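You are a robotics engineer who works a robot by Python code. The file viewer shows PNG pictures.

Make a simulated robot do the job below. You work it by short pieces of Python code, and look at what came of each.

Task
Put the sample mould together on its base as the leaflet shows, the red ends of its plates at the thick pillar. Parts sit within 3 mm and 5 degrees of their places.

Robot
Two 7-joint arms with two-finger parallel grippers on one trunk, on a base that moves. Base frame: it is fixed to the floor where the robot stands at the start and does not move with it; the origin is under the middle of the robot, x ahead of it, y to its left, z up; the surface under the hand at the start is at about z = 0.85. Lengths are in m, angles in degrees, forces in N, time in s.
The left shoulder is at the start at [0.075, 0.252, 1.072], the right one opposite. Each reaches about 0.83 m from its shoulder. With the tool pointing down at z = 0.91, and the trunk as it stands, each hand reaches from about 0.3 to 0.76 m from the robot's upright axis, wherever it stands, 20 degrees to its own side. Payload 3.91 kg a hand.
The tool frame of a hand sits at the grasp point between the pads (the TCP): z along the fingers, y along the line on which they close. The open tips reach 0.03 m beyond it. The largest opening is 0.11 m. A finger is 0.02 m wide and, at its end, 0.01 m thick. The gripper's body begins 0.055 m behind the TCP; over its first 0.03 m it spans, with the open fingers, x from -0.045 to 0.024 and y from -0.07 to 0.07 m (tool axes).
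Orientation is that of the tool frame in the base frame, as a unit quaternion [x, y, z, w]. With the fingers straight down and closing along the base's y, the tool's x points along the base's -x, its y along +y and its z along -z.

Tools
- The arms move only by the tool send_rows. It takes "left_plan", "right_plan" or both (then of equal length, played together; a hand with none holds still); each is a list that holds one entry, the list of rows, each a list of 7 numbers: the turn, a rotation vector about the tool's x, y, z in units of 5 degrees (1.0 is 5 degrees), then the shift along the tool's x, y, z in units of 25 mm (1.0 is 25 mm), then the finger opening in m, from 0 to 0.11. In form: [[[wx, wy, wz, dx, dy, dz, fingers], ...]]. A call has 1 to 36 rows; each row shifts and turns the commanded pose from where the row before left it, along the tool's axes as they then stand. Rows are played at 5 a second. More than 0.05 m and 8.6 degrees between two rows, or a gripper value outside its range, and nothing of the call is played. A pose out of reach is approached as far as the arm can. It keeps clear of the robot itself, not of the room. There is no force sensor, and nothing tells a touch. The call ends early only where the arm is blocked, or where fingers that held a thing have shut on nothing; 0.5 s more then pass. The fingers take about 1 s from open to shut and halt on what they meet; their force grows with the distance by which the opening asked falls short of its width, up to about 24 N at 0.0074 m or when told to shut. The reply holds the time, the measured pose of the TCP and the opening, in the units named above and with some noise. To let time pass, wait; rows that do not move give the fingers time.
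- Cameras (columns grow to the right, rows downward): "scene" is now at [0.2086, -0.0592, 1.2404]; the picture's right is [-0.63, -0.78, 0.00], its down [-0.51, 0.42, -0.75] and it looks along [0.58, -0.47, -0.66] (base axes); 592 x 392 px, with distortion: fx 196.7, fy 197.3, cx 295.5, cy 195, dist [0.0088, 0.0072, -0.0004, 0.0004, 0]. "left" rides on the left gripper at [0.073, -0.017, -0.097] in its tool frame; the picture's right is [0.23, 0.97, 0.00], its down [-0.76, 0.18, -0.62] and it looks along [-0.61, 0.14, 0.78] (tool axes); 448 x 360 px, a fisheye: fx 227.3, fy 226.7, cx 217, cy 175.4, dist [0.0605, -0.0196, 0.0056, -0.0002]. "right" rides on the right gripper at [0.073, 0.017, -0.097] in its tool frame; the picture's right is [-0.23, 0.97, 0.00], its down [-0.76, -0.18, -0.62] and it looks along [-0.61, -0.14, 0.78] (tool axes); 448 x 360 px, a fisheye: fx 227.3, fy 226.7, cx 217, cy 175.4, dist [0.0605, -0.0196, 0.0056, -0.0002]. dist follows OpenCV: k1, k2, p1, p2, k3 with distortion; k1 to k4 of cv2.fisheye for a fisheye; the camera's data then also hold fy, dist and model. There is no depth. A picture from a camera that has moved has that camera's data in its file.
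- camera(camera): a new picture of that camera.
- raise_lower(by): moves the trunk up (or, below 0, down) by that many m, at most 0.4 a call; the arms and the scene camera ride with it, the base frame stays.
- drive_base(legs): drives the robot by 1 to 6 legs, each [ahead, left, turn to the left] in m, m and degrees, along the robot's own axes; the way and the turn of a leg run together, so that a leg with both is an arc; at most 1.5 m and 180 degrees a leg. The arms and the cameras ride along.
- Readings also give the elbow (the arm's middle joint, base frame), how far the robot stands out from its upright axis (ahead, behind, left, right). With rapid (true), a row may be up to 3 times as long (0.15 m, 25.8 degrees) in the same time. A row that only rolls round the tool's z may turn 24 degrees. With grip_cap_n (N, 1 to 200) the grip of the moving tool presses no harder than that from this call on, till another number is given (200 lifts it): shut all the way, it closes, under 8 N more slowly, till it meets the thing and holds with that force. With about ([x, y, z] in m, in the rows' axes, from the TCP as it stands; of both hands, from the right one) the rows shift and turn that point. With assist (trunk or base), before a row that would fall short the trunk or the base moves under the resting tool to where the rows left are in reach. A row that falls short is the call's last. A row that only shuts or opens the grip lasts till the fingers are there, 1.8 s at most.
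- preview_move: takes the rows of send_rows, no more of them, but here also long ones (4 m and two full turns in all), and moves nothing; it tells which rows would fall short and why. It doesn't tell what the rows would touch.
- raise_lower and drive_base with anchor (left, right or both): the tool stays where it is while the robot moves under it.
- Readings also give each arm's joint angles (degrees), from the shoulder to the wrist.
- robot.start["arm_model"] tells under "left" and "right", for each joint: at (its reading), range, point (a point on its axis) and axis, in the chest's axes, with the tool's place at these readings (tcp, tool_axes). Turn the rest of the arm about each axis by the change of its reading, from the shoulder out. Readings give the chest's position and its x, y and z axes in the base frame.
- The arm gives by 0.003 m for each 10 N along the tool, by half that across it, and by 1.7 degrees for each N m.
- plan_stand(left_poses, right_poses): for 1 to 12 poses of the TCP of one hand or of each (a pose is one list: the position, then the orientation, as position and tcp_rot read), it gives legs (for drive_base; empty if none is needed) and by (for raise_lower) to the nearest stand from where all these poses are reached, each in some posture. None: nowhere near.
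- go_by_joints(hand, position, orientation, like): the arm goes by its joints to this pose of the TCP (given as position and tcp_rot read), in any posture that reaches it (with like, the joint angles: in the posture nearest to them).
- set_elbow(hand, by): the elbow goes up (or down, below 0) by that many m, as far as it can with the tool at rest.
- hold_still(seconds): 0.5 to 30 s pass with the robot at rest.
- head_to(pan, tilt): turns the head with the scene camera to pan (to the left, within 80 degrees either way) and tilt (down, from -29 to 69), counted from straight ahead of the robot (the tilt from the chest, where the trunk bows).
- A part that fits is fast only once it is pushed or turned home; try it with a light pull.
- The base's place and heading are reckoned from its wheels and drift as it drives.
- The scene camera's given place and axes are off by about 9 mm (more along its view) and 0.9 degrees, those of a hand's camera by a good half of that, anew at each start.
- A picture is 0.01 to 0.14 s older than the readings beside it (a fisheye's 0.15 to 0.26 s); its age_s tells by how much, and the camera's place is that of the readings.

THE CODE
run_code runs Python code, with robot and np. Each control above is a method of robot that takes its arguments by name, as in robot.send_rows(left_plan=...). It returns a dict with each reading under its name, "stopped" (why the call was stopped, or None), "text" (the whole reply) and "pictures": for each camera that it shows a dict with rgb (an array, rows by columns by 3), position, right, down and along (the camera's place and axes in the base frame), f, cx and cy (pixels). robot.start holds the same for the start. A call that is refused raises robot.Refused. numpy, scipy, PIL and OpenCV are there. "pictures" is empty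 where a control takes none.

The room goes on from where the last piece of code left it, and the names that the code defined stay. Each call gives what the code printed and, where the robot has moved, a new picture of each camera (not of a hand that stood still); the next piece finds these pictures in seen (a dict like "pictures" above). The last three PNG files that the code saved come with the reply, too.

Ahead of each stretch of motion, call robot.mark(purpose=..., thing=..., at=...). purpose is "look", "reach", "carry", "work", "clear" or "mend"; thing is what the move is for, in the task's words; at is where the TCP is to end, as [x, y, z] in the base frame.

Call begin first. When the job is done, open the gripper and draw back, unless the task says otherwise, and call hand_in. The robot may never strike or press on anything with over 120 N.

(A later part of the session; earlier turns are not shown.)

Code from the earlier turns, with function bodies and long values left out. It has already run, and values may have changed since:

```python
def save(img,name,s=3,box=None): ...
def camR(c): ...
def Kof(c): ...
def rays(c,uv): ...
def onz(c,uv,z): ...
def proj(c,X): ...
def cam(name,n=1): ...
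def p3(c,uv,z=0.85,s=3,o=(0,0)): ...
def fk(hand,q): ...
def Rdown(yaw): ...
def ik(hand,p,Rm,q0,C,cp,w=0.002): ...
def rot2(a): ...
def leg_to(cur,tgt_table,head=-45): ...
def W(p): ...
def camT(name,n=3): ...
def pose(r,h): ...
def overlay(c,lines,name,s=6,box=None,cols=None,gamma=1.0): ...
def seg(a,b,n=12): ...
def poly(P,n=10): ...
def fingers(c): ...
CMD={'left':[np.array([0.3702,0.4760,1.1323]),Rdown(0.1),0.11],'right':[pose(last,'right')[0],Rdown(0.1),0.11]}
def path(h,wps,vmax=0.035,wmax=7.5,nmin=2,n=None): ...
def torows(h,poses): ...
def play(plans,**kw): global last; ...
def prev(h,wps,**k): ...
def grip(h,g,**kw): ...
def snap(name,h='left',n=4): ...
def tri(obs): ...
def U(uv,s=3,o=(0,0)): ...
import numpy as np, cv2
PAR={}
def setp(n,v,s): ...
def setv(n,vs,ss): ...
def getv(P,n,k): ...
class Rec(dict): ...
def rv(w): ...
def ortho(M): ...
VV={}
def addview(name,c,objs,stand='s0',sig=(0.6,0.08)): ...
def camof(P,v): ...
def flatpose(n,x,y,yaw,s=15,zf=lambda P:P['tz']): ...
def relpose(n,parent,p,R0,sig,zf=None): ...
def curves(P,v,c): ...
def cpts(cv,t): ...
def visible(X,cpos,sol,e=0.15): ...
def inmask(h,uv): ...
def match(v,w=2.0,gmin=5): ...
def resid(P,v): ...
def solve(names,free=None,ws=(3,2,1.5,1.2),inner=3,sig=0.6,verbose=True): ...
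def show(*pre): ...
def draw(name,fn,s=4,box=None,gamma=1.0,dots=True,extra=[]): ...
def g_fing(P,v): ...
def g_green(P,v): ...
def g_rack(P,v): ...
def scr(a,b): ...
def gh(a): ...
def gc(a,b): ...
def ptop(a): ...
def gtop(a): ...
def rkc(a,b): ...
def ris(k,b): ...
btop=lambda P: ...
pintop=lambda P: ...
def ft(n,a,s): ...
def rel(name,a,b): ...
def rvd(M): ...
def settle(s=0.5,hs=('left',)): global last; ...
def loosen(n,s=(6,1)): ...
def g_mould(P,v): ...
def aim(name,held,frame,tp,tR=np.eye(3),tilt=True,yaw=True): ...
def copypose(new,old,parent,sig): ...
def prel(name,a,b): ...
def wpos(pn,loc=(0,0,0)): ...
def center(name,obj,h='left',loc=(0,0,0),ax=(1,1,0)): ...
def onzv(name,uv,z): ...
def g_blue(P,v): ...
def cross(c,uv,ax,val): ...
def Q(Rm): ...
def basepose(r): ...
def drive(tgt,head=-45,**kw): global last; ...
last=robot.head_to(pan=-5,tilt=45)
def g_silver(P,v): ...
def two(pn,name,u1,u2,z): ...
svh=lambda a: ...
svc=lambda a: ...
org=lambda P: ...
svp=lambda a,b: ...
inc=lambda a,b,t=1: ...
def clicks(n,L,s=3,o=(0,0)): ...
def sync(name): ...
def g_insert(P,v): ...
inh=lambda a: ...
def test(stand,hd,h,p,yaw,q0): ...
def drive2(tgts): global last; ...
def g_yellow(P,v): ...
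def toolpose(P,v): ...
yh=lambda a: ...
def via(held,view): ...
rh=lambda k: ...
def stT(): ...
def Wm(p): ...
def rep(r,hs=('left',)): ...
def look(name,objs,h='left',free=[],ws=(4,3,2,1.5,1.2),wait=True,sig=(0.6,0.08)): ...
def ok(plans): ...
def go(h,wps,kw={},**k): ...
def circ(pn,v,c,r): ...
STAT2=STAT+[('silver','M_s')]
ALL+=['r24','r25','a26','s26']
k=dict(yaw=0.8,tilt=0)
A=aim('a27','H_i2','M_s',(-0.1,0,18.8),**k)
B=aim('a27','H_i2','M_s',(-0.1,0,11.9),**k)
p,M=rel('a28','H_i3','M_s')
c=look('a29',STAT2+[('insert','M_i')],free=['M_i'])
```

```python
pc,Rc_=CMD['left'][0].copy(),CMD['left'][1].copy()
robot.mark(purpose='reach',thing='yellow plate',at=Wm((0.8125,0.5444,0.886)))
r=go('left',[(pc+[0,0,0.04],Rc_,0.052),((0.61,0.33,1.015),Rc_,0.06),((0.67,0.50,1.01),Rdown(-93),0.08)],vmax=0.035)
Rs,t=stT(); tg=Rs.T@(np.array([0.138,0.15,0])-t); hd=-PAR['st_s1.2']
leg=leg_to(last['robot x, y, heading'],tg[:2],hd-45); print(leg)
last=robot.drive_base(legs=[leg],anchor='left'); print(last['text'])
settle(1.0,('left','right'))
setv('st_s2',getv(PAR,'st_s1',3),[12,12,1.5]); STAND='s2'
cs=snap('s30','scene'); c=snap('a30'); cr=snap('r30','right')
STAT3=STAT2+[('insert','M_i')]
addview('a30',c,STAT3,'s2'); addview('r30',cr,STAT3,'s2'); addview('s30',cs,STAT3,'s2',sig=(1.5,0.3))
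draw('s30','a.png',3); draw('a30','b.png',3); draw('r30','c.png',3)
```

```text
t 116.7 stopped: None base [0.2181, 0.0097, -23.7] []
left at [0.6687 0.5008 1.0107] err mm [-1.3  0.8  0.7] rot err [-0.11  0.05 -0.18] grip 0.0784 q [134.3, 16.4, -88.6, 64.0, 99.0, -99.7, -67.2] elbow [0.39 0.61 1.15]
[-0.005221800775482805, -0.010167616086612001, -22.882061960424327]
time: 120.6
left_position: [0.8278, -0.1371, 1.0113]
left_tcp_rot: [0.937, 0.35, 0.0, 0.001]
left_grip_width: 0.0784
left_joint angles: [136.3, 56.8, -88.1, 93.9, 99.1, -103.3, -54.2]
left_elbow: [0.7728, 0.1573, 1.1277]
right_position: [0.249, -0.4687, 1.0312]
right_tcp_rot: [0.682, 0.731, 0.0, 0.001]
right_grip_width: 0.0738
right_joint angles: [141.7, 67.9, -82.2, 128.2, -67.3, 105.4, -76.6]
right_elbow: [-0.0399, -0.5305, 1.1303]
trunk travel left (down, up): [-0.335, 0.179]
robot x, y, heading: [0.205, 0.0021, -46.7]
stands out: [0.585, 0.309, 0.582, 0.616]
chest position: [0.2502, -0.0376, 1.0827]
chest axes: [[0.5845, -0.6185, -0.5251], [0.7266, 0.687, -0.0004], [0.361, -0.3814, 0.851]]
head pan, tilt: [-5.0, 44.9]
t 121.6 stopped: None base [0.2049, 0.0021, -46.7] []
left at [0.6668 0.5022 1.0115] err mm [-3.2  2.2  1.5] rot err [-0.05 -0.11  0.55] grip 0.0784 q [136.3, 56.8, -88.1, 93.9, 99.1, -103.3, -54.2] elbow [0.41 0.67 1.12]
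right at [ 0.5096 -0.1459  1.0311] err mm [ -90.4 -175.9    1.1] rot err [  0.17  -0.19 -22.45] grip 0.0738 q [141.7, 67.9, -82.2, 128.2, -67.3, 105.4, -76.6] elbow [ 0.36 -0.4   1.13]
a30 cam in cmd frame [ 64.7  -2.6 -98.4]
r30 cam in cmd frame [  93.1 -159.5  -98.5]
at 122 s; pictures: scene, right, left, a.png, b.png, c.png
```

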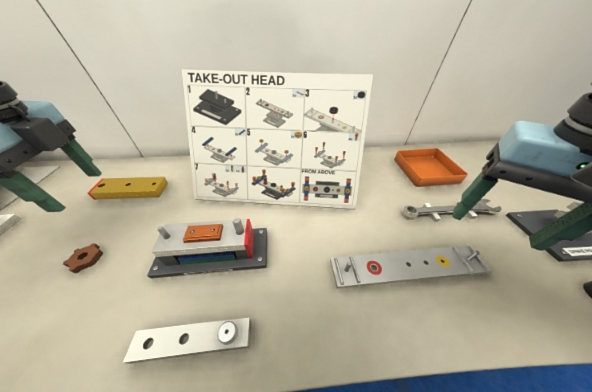

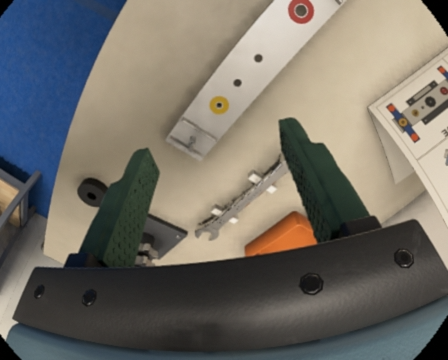

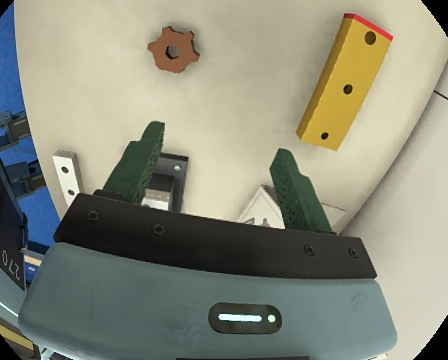

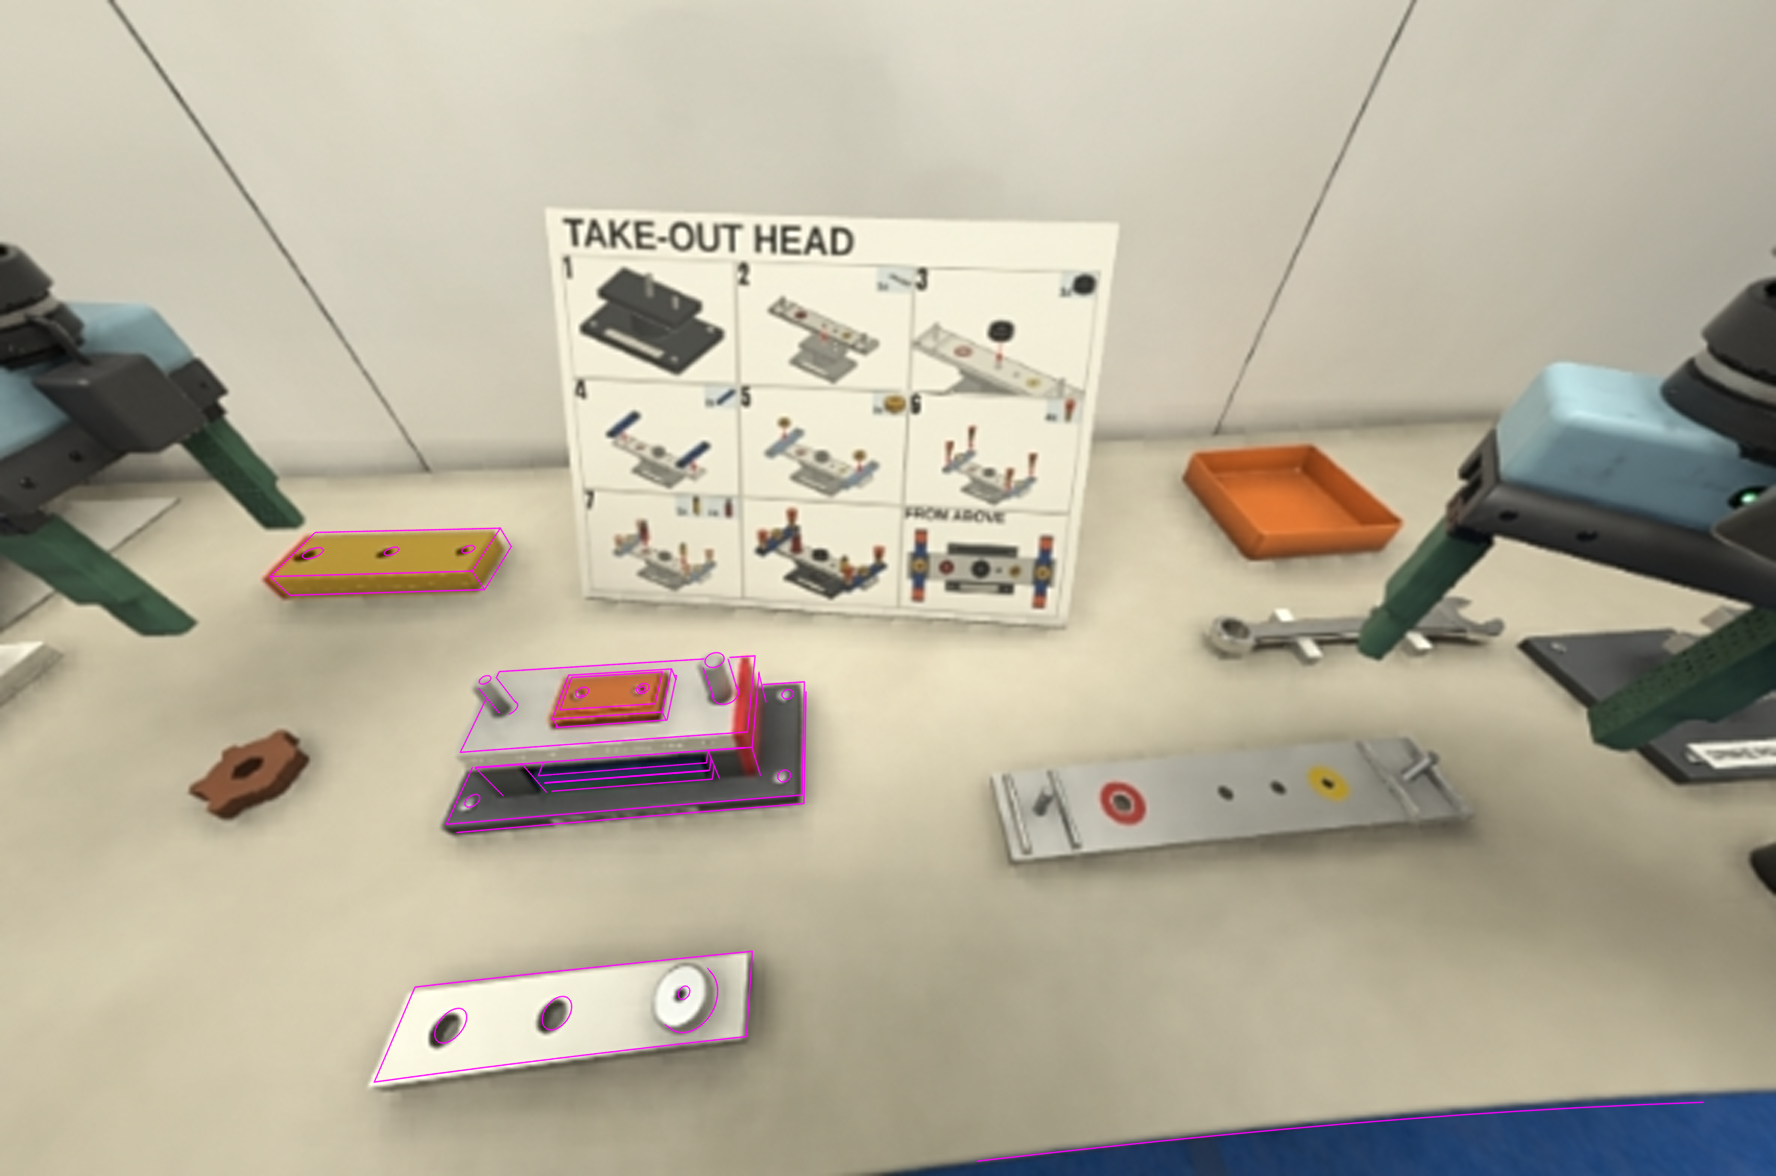

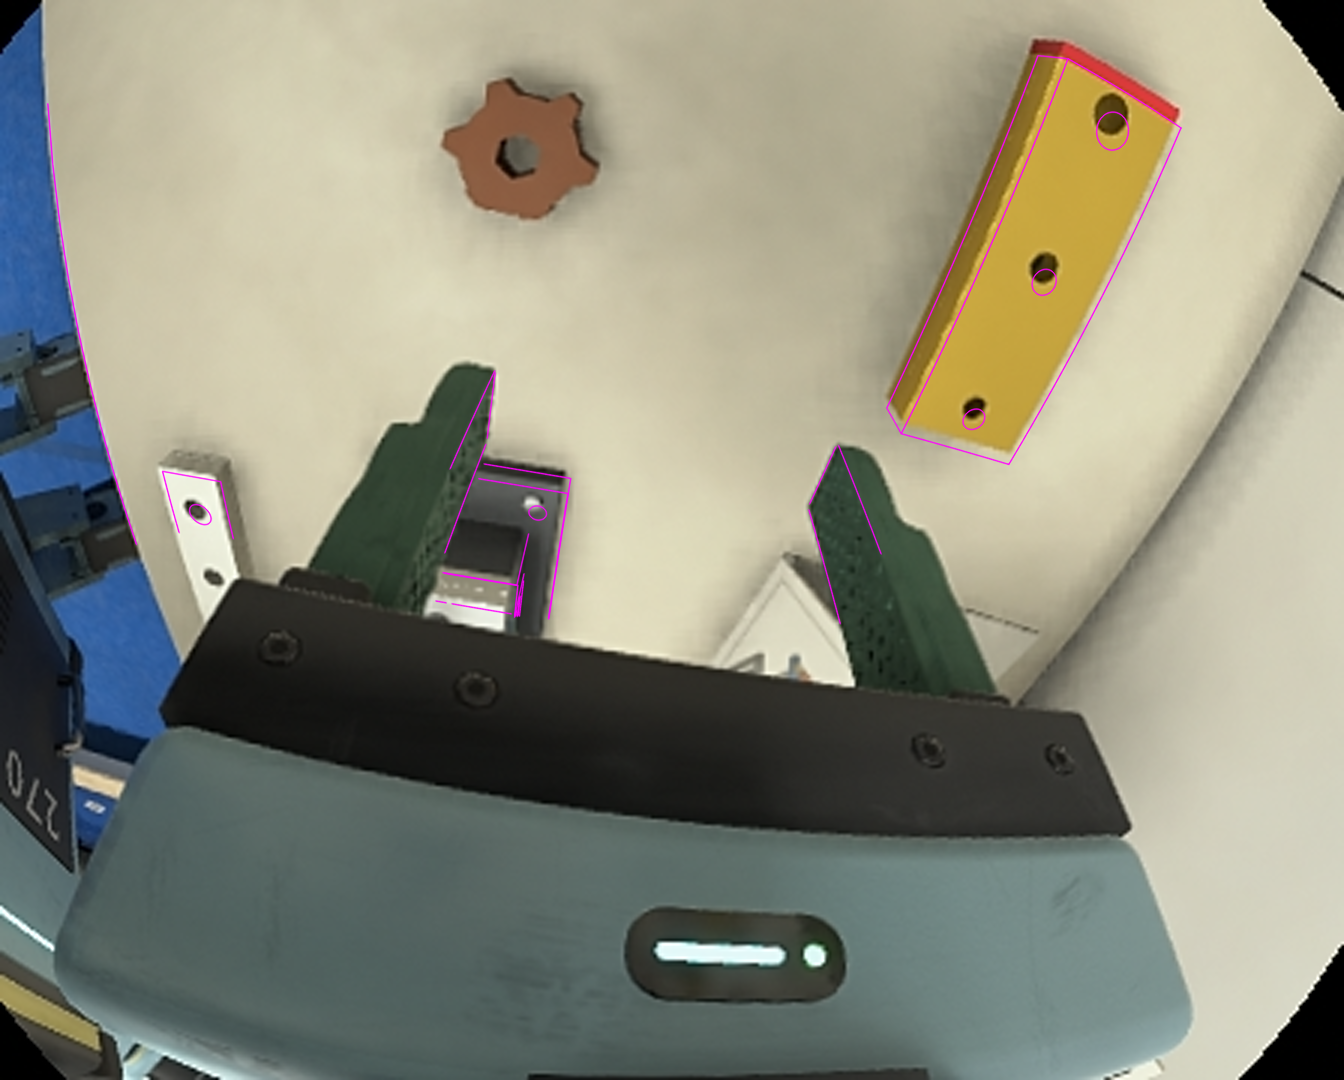

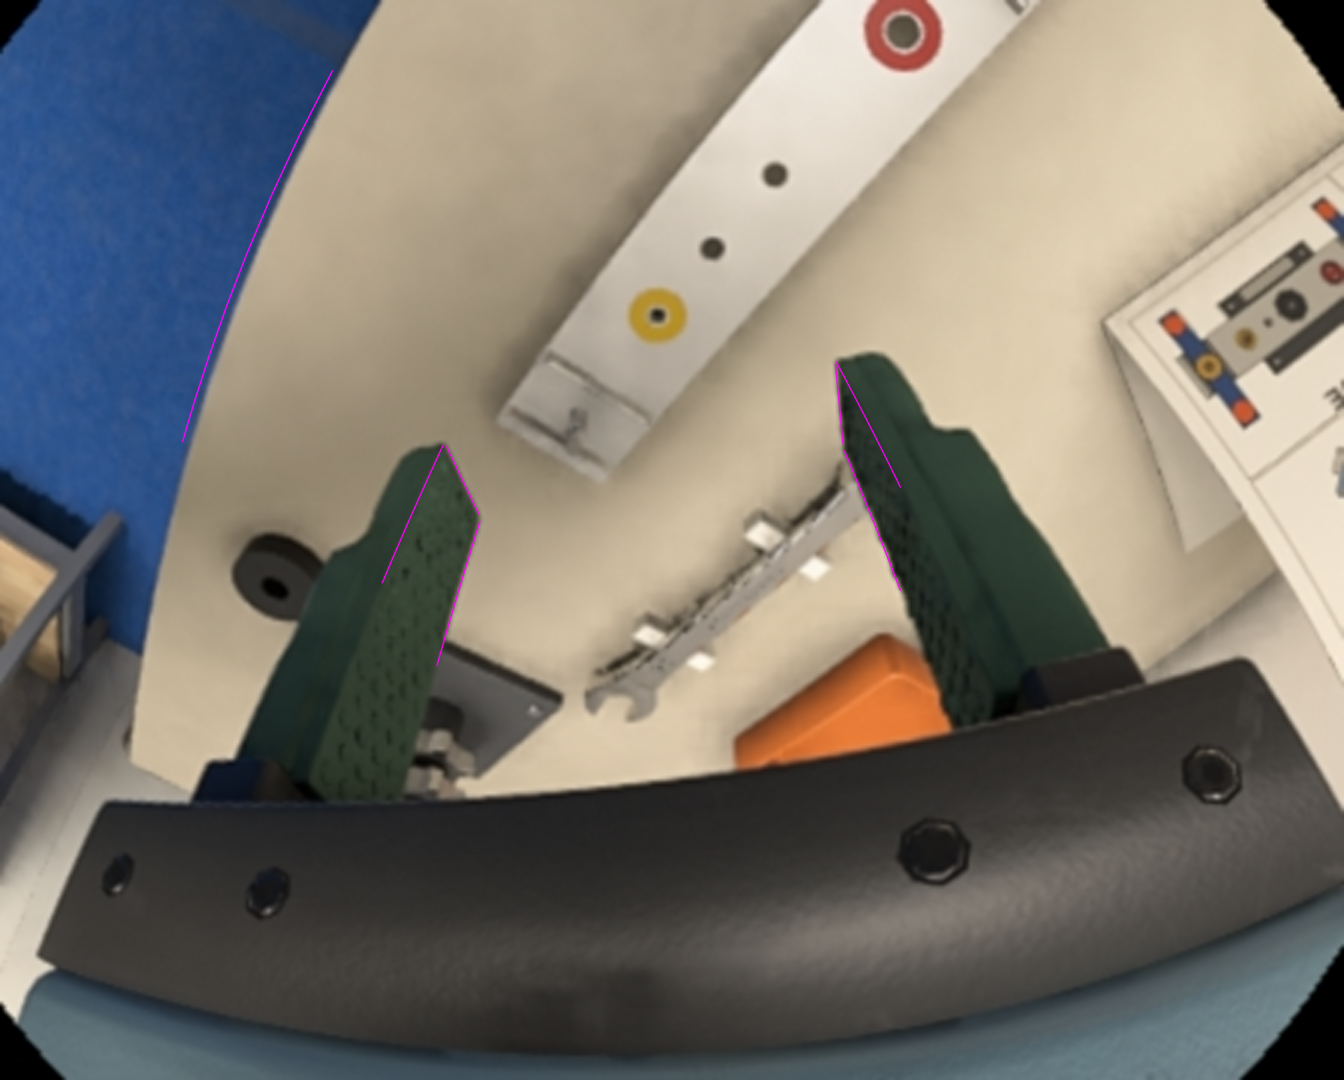

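```python
clicks('a30',[('P_ye',yh(1),(1111,114)),('P_ye',yh(0),(1043,267)),('P_ye',yh(-1),(974,407)),('P_r0',rh('x1'),(195,510)),('P_m0',scr(-1,1),(533,504))])
clicks('s30',[('P_b0',btop,(680,995)),('P_r0',rh('x1'),(445,1030))])
flatpose('P_rg2',452,-405,0); VV['r30']['objs'].append(('ring','P_rg2')); clicks('r30',[('P_rg2',lambda P:(0,0,P['rg.H']),(273,588))])
solve(['a30','r30','s30'],free=['st_s2','v_a30','v_r30','v_s30','P_rg2','g_a30','g_r30'],ws=(0,0,3,2,1.5))
ALL+=['a27','a29','s29','a30','r30','s30']; solve(ALL,ws=(1.5,1.2),verbose=False)
show('st_s2','ye.','P_ye','P_rg2','M_i','in.','v_a30','v_r30'); sync('a30'); sync('r30')
Rs,t=stT(); b,Bm=basepose(last); b=Rs@b+t; hd=rvd(Rs@Bm)[2]; print(b,hd)
print(test(b[:2],hd,'left',(0.599,0.288,0.95),89.3,[128,15,-88,100,95,-93,160]))
A=aim('a30','tool','P_ye',(0,0,72),Rdown(180)); B=aim('a30','tool','P_ye',(0,0,35),Rdown(180))
A0=A[0]+np.array([-0.022,-0.007,0.028])
r=go('left',[(A0,A[1],0.084),A+(0.084,),B+(0.078,)],vmax=0.026)
c=look('a31',STAT3); prel('a31','P_ye','tool'); ALL.append('a31'); solve(ALL,ws=(2,1.5,1.2),verbose=False); prel('a31','P_ye','tool'); show('ye.','v_a31')
draw('a31','a.png',4,(0,0,448,260))
```

```text
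a30:414/0.15 r30:149/0.11 s30:769/0.14
st_s2.0=-8.82(0.52)  st_s2.1=8.42(0.65)  st_s2.2=1.12(0.06)
ye.L=81.73(0.13)  ye.W=29.06(0.09)  ye.T=22.78(0.15)  ye.r1=4.96(0.21)  ye.r2=7.60(0.16)  ye.r0=5.94(0.20)
P_ye.0=812.60(0.38)  P_ye.1=544.49(0.36)  P_ye.2=87.16(0.09)
P_rg2.0=446.17(0.75)  P_rg2.1=-409.93(1.48)  P_rg2.2=-0.08(7.50)
M_i.0=0.01(0.20)  M_i.1=0.11(0.14)  M_i.2=11.57(0.33)  M_i.3=0.48(0.39)  M_i.4=0.09(0.36)  M_i.5=-0.04(0.19)
in.L=31.70(0.07)  in.W=15.93(0.05)  in.T=13.80(0.20)  in.cr=3.67(0.04)  in.T2=16.87(0.21)  in.ch=4.18(0.05)
v_a30.0=0.27(0.53)  v_a30.1=-0.14(0.57)  v_a30.2=-0.55(0.26)  v_a30.3=0.00(0.07)  v_a30.4=0.03(0.06)  v_a30.5=0.07(0.06)
v_r30.0=-0.32(0.54)  v_r30.1=0.02(0.60)  v_r30.2=0.15(0.59)  v_r30.3=-0.01(0.08)  v_r30.4=0.02(0.08)  v_r30.5=-0.01(0.07)
[0.1374 0.1459 0.    ] -0.582414141423768
[129  38 -87 113  98 -95 165] e0/0
t 123.9 stopped: None base [0.2049, 0.0021, -46.7] []
left at [0.8117 0.5448 0.8858] err mm [-0.9  0.3  1.1] rot err [-0.01  0.26 -0.3 ] grip 0.0784 q [122.3, 35.8, -90.7, 45.6, 90.6, -90.4, -82.7] elbow [0.51 0.57 1.08]
t 124.4 stopped: None base [0.2049, 0.0021, -46.7] []
left at [0.8116 0.5447 0.8861] err mm [-1.   0.2  1.4] rot err [-0.01  0.26 -0.3 ] grip 0.0784 q [122.4, 35.8, -90.7, 45.7, 90.6, -90.3, -82.6] elbow [0.51 0.57 1.08]
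a31 cam in cmd frame [ 60.5  -0.8 -98.4]
a31:333/0.18
v_a31.0=-0.81(0.06)  v_a31.1=0.02(0.05)  v_a31.2=0.24(0.16)  v_a31.3=0.08(0.07)  v_a31.4=-0.07(0.05)  v_a31.5=0.10(0.03)
P_ye in tool [ 0.35  1.41 35.8 ] [179.86  -0.27   0.07]
P_ye in tool [ 0.19  1.3  35.58] [179.82  -0.3    0.02]
ye.L=81.87(0.10)  ye.W=28.94(0.07)  ye.T=22.88(0.14)  ye.r1=4.95(0.21)  ye.r2=7.85(0.05)  ye.r0=6.24(0.08)
v_a31.0=-0.30(0.43)  v_a31.1=0.06(0.43)  v_a31.2=-0.12(0.23)  v_a31.3=0.05(0.07)  v_a31.4=-0.02(0.06)  v_a31.5=0.06(0.05)
at 124 s; pictures: scene, left, a.png
```

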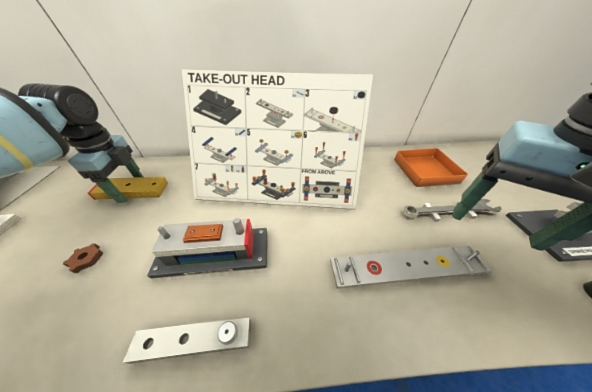

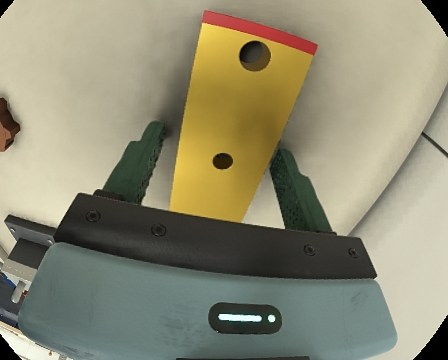

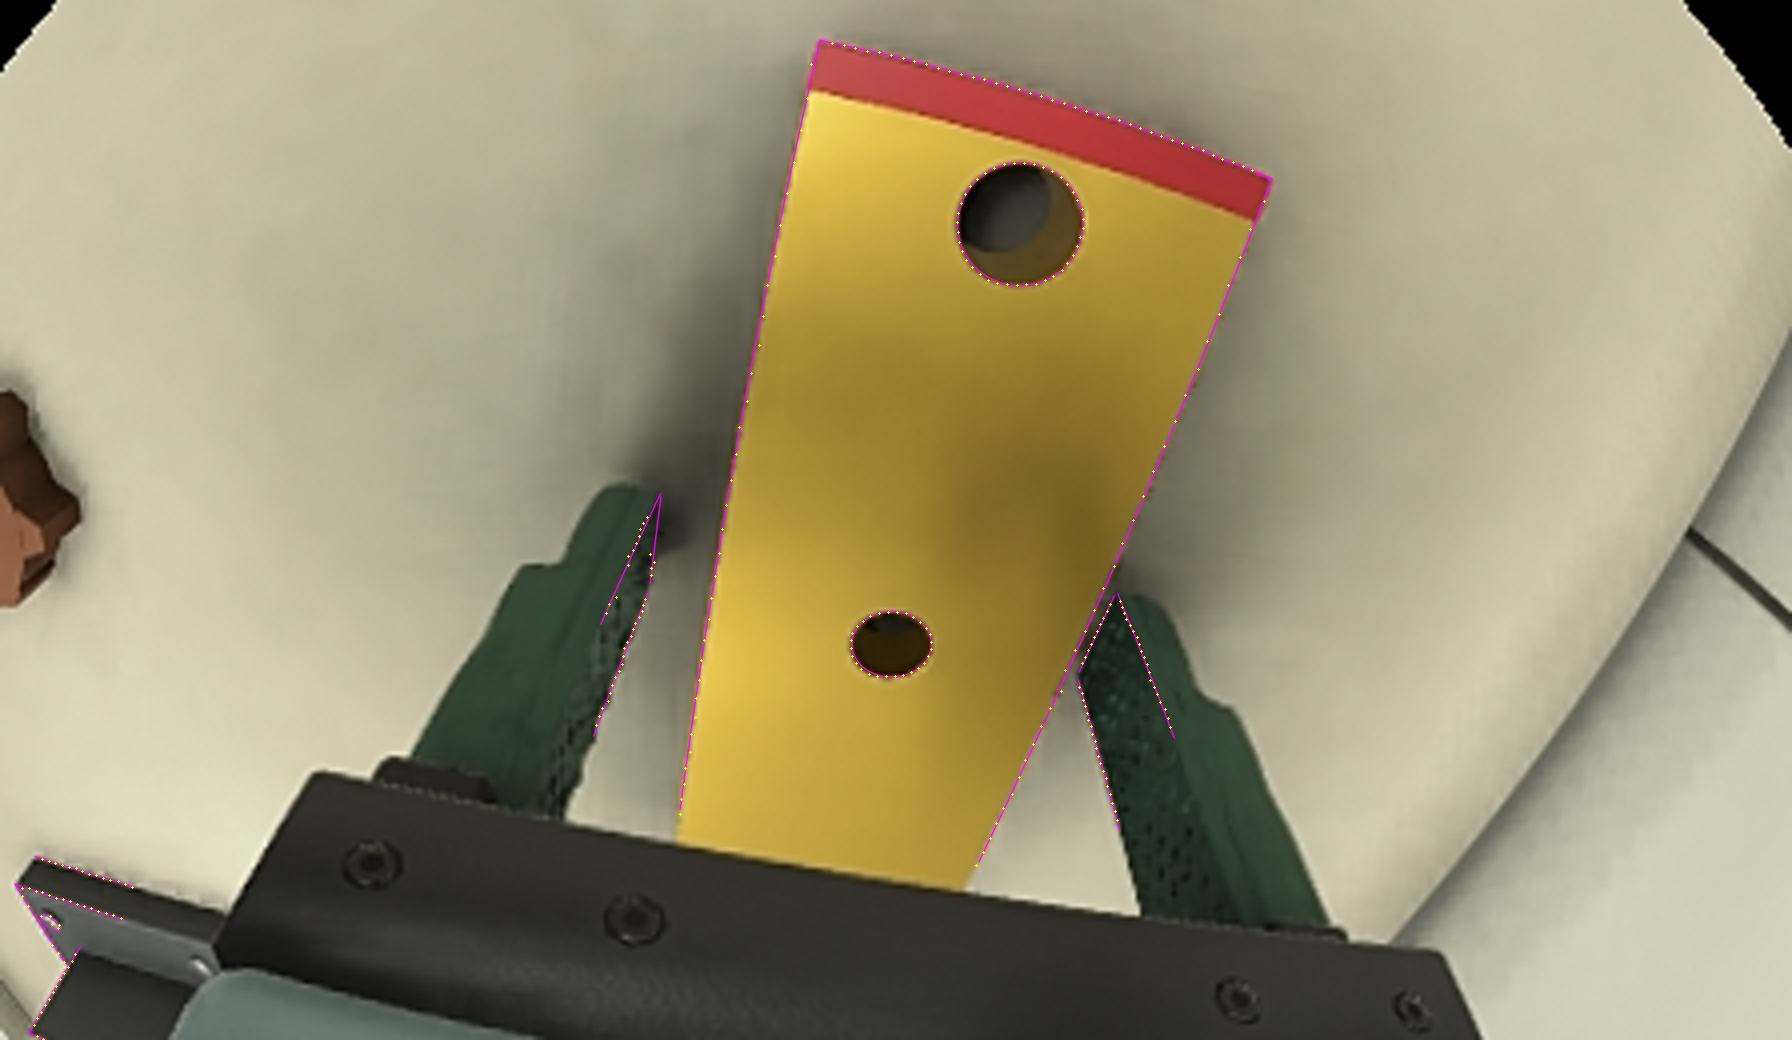

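```python
pc=center('a31','P_ye',ax=(0,0.7,0)); Rc_=CMD['left'][1].copy()
r=play({'left':[(pc,Rc_,0.072),(pc,Rc_,0.0)]}); assert 0.054<r['left_grip_width']<0.06
p,M=rel('a31','P_ye','tool'); p[1]=0; relpose('H_y','tool',p,M,[0.7,0.5,1,0.5,1,0.5])
tg=wpos('P_m0',(0,0,95+35.6))+np.array([0.0006,0,-0.001]); Ry=Rdown(89.3)
robot.mark(purpose='carry',thing='yellow plate',at=Wm(tg-[0,0,0.04]))
wp=[(pc+[0,0,0.035],Rc_,0),((0.705,0.48,1.005),Rdown(-15),0),((0.603,0.298,1.012),Rdown(82),0),(tg,Ry,0)]
r=go('left',wp,vmax=0.025,wmax=8)
STAT4=[o_ for o_ in STAT3 if o_[0]!='yellow']
c=look('a32',STAT4+[('yellow','H_y')],free=['H_y']); cs=look('s32',STAT4+[('yellow',via('H_y','a32'))],'scene',wait=False,sig=(1.5,0.3))
prel('a32','H_y','P_m0'); ALL+=['a32','s32']; solve(ALL,ws=(1.5,1.2),verbose=False); prel('a32','H_y','P_m0'); show('H_y')
draw('a32','a.png',4,(0,0,448,250),extra=[circ('P_m0','a32',(65.8,0,PAR['m.pH2']),5.5)]); draw('s32','b.png',10,(135,185,285,290),dots=False)
```

```text
t 125.8 stopped: None base [0.2049, 0.0021, -46.7] []
left at [0.8137 0.5449 0.8857] err mm [0.2 0.5 1. ] rot err [-0.06  0.15 -0.23] grip 0.058 q [122.3, 35.6, -90.6, 45.3, 90.5, -90.3, -82.8] elbow [0.5  0.57 1.07]
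t 131.4 stopped: None base [0.2049, 0.0021, -46.7] []
left at [0.6007 0.2894 0.9939] err mm [0.8 0.7 1.4] rot err [-0.17  0.19 -0.04] grip 0.0578 q [142.1, 36.9, -95.1, 110.4, 107.9, -91.0, 162.7] elbow [0.48 0.58 1.17]
t 131.9 stopped: None base [0.2049, 0.0021, -46.7] []
left at [0.6006 0.2896 0.9943] err mm [0.7 0.9 1.8] rot err [-0.06  0.15 -0.19] grip 0.0578 q [142.1, 37.0, -95.1, 110.4, 108.0, -91.0, 162.5] elbow [0.48 0.58 1.17]
a32 cam in cmd frame [ 81.  -24.2 -97.9]
a32:412/0.12
v_a32.0=-0.57(0.20)  v_a32.1=0.35(0.23)  v_a32.2=-0.19(0.23)  v_a32.3=0.03(0.07)  v_a32.4=0.05(0.07)  v_a32.5=0.05(0.05)
s32:713/0.15
v_s32.0=-0.34(0.57)  v_s32.1=0.72(0.46)  v_s32.2=-0.74(0.38)  v_s32.3=0.08(0.07)  v_s32.4=-0.10(0.09)  v_s32.5=-0.02(0.02)
H_y in P_m0 [-1.18  0.08 94.4 ] [-0.25  0.04 -0.12]
H_y in P_m0 [-0.99  0.15 94.34] [-0.27 -0.15 -0.14]
H_y.0=0.06(0.14)  H_y.1=-0.00(0.12)  H_y.2=36.25(0.33)  H_y.3=0.16(0.31)  H_y.4=0.06(0.15)  H_y.5=0.14(0.08)
at 132 s; pictures: scene, left, a.png, b.png
```

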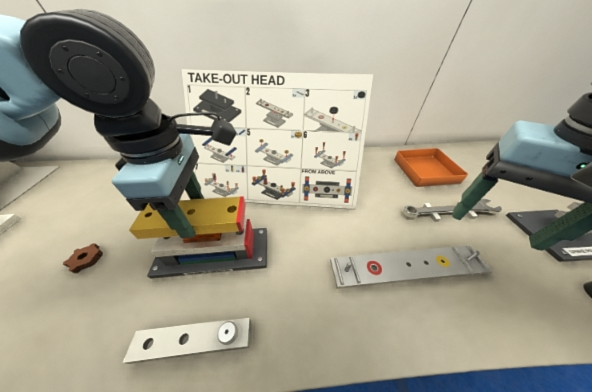

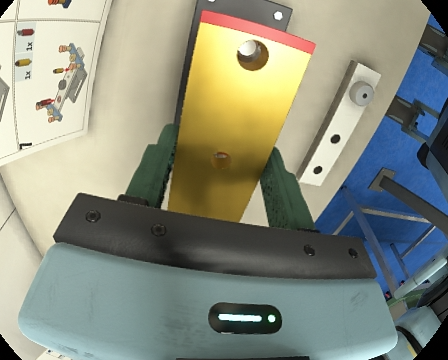

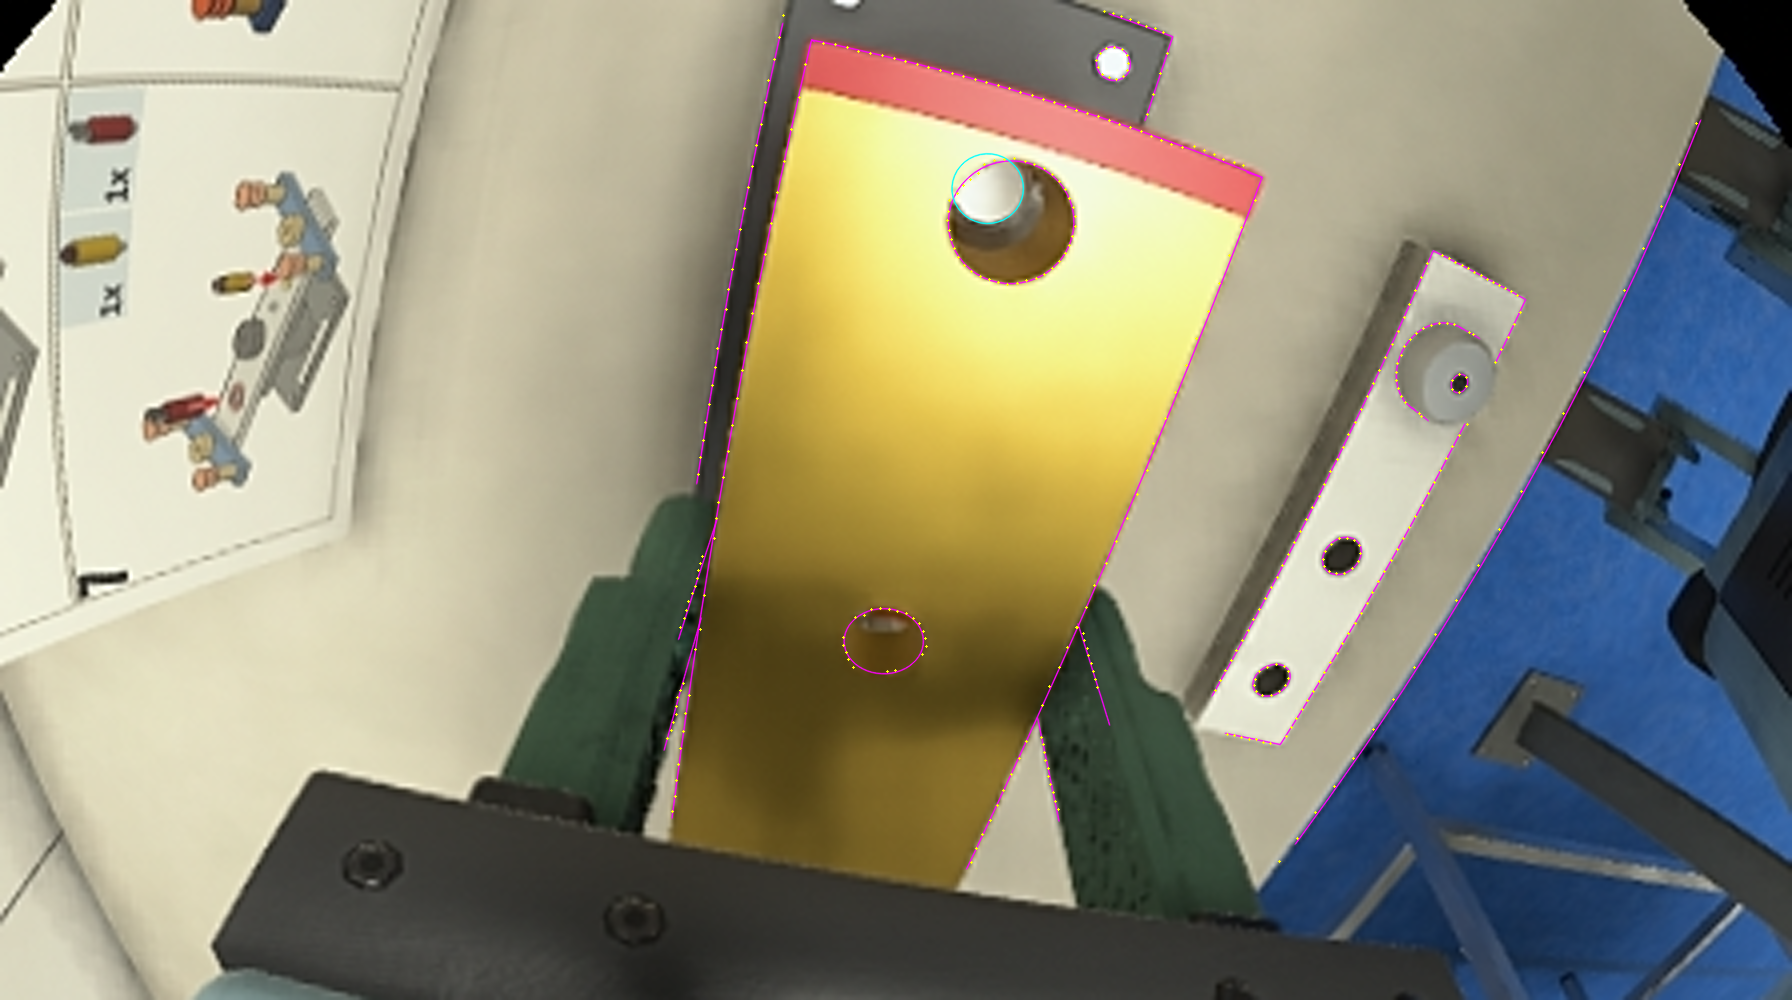

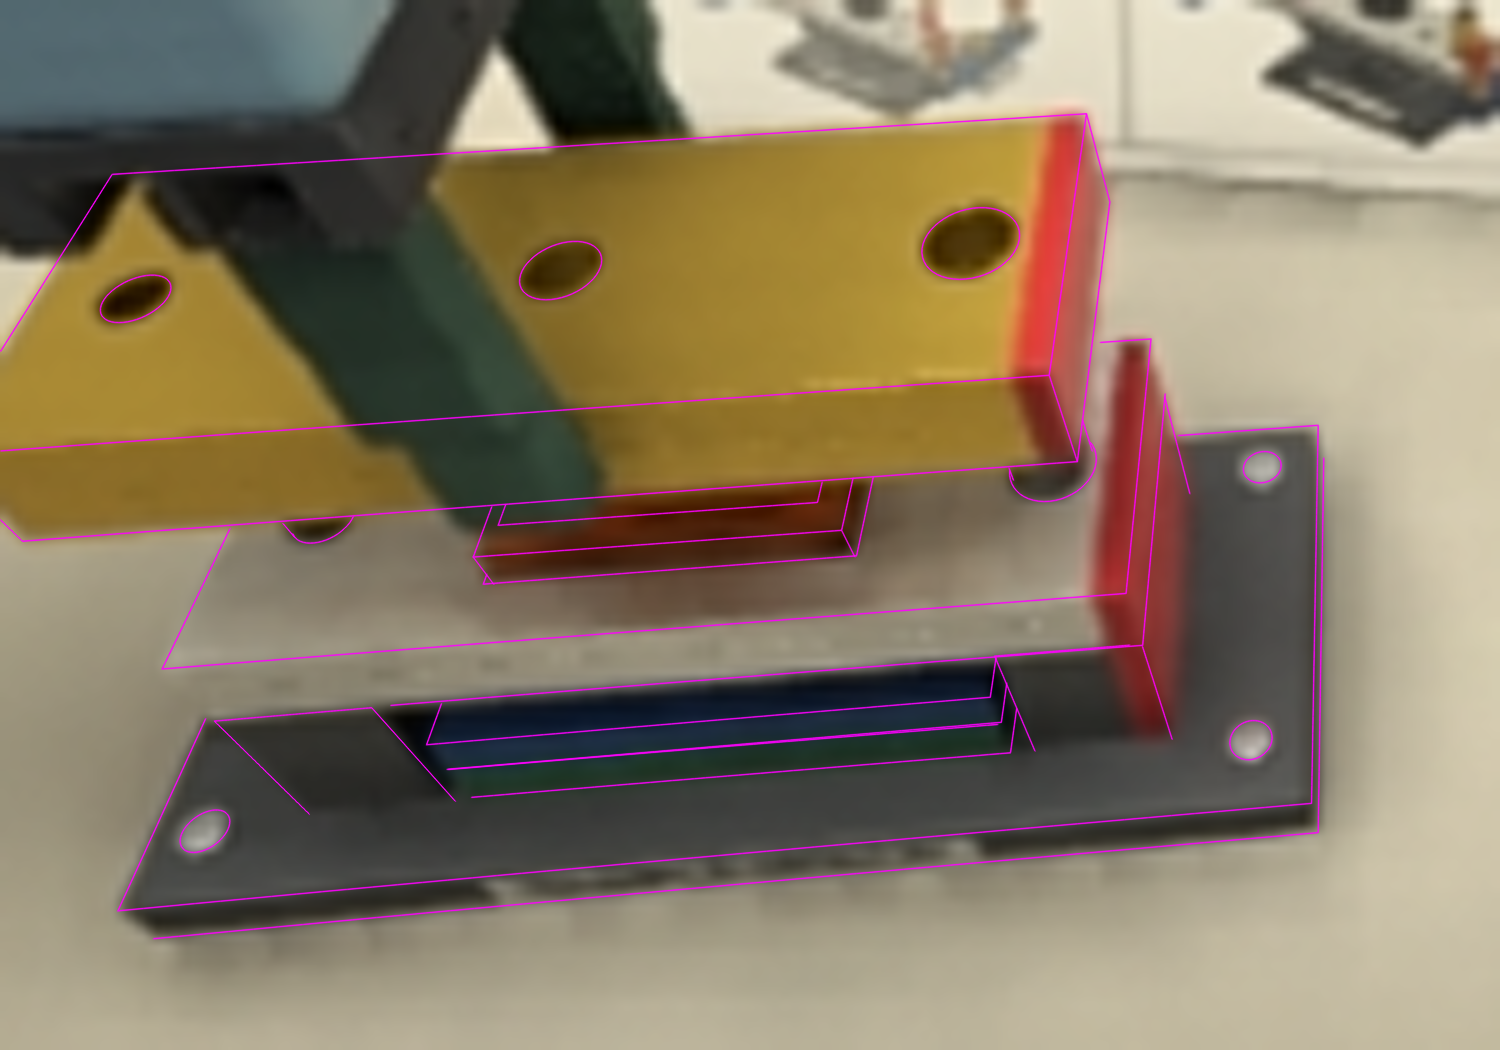

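```python
k=dict(yaw=0.7,tilt=0.3)
A=aim('a32','H_y','P_m0',(-0.1,0,91),**k); B=aim('a32','H_y','P_m0',(-0.1,0,72),**k)
r=go('left',[A+(0,),B+(0,)],vmax=0.004)
copypose('H_y2','H_y','tool',[1,0.5,3,1,3,0.5])
c=look('a33',STAT4+[('yellow','H_y2')],free=['H_y2']); show('H_y2'); prel('a33','H_y2','P_m0')
p,M=rel('a33','H_y2','P_m0'); assert p[2]<74.5 and abs(rvd(M)[1])<1
B=aim('a33','H_y2','P_m0',(p[0]*0.3,p[1]*0.3,53.3),yaw=0,tilt=0)
r=go('left',[B+(0,)],vmax=0.005)
copypose('H_y3','H_y2','tool',[1,0.5,3,1,3,0.5])
c=look('a34',STAT4+[('yellow','H_y3')],free=['H_y3']); show('H_y3'); prel('a34','H_y3','P_m0')
cs=look('s34',STAT4+[('yellow',via('H_y3','a34'))],'scene',wait=False,sig=(1.5,0.3))
draw('a34','a.png',4,(0,0,448,250),extra=[circ('P_m0','a32',(65.8,0,PAR['m.pH2']),5.5)]); save(cs['rgb'],'b.png',10,(135,185,285,290))
```

```text
t 133.7 stopped: None base [0.2049, 0.0021, -46.7] []
left at [0.5996 0.2888 0.9699] err mm [-0.   1.1 -0.3] rot err [ 0.21  0.1  -0.14] grip 0.0578 q [140.0, 36.8, -96.3, 111.5, 105.4, -89.4, 163.4] elbow [0.49 0.58 1.16]
t 134.2 stopped: None base [0.2049, 0.0021, -46.7] []
left at [0.5996 0.2888 0.9699] err mm [-0.   1.1 -0.3] rot err [ 0.11  0.14 -0.14] grip 0.0578 q [140.0, 36.8, -96.3, 111.5, 105.4, -89.4, 163.5] elbow [0.49 0.58 1.16]
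a33 cam in cmd frame [ 81.4 -23.5 -98.4]
a33:413/0.13
v_a33.0=0.31(0.17)  v_a33.1=0.47(0.20)  v_a33.2=0.08(0.21)  v_a33.3=0.04(0.07)  v_a33.4=0.03(0.07)  v_a33.5=-0.01(0.05)
H_y2.0=-0.14(0.12)  H_y2.1=-0.16(0.18)  H_y2.2=35.98(0.21)  H_y2.3=0.37(0.52)  H_y2.4=-0.52(0.29)  H_y2.5=0.02(0.08)
H_y2 in P_m0 [-0.92  0.1  72.06] [ 0.21  0.72 -0.02]
t 135.7 stopped: None base [0.2049, 0.0021, -46.7] []
left at [0.5987 0.2894 0.9538] err mm [-0.9  2.4  2.4] rot err [ 0.02 -0.07 -0.14] grip 0.0581 q [138.3, 37.0, -97.1, 112.4, 103.3, -87.9, 164.0] elbow [0.49 0.57 1.15]
t 136.2 stopped: None base [0.2049, 0.0021, -46.7] []
left at [0.5987 0.2894 0.9538] err mm [-0.9  2.4  2.4] rot err [ 0.06  0.04 -0.14] grip 0.0576 q [138.3, 37.0, -97.1, 112.4, 103.3, -87.9, 164.0] elbow [0.49 0.57 1.15]
a34 cam in cmd frame [  81.4  -23.4 -100.1]
a34:431/0.11
v_a34.0=0.85(0.08)  v_a34.1=-0.15(0.07)  v_a34.2=0.12(0.18)  v_a34.3=0.06(0.05)  v_a34.4=0.09(0.04)  v_a34.5=-0.01(0.04)
H_y3.0=-0.18(0.12)  H_y3.1=-0.20(0.18)  H_y3.2=35.92(0.20)  H_y3.3=-0.08(0.50)  H_y3.4=-0.03(0.31)  H_y3.5=0.05(0.08)
H_y3 in P_m0 [-0.17  0.36 55.46] [ 0.21  0.68 -0.05]
s34:523/0.14
v_s34.0=0.01(0.70)  v_s34.1=0.77(0.61)  v_s34.2=-0.40(0.52)  v_s34.3=0.03(0.09)  v_s34.4=-0.06(0.11)  v_s34.5=-0.01(0.02)
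at 136 s; pictures: scene, left, a.png, b.png
```

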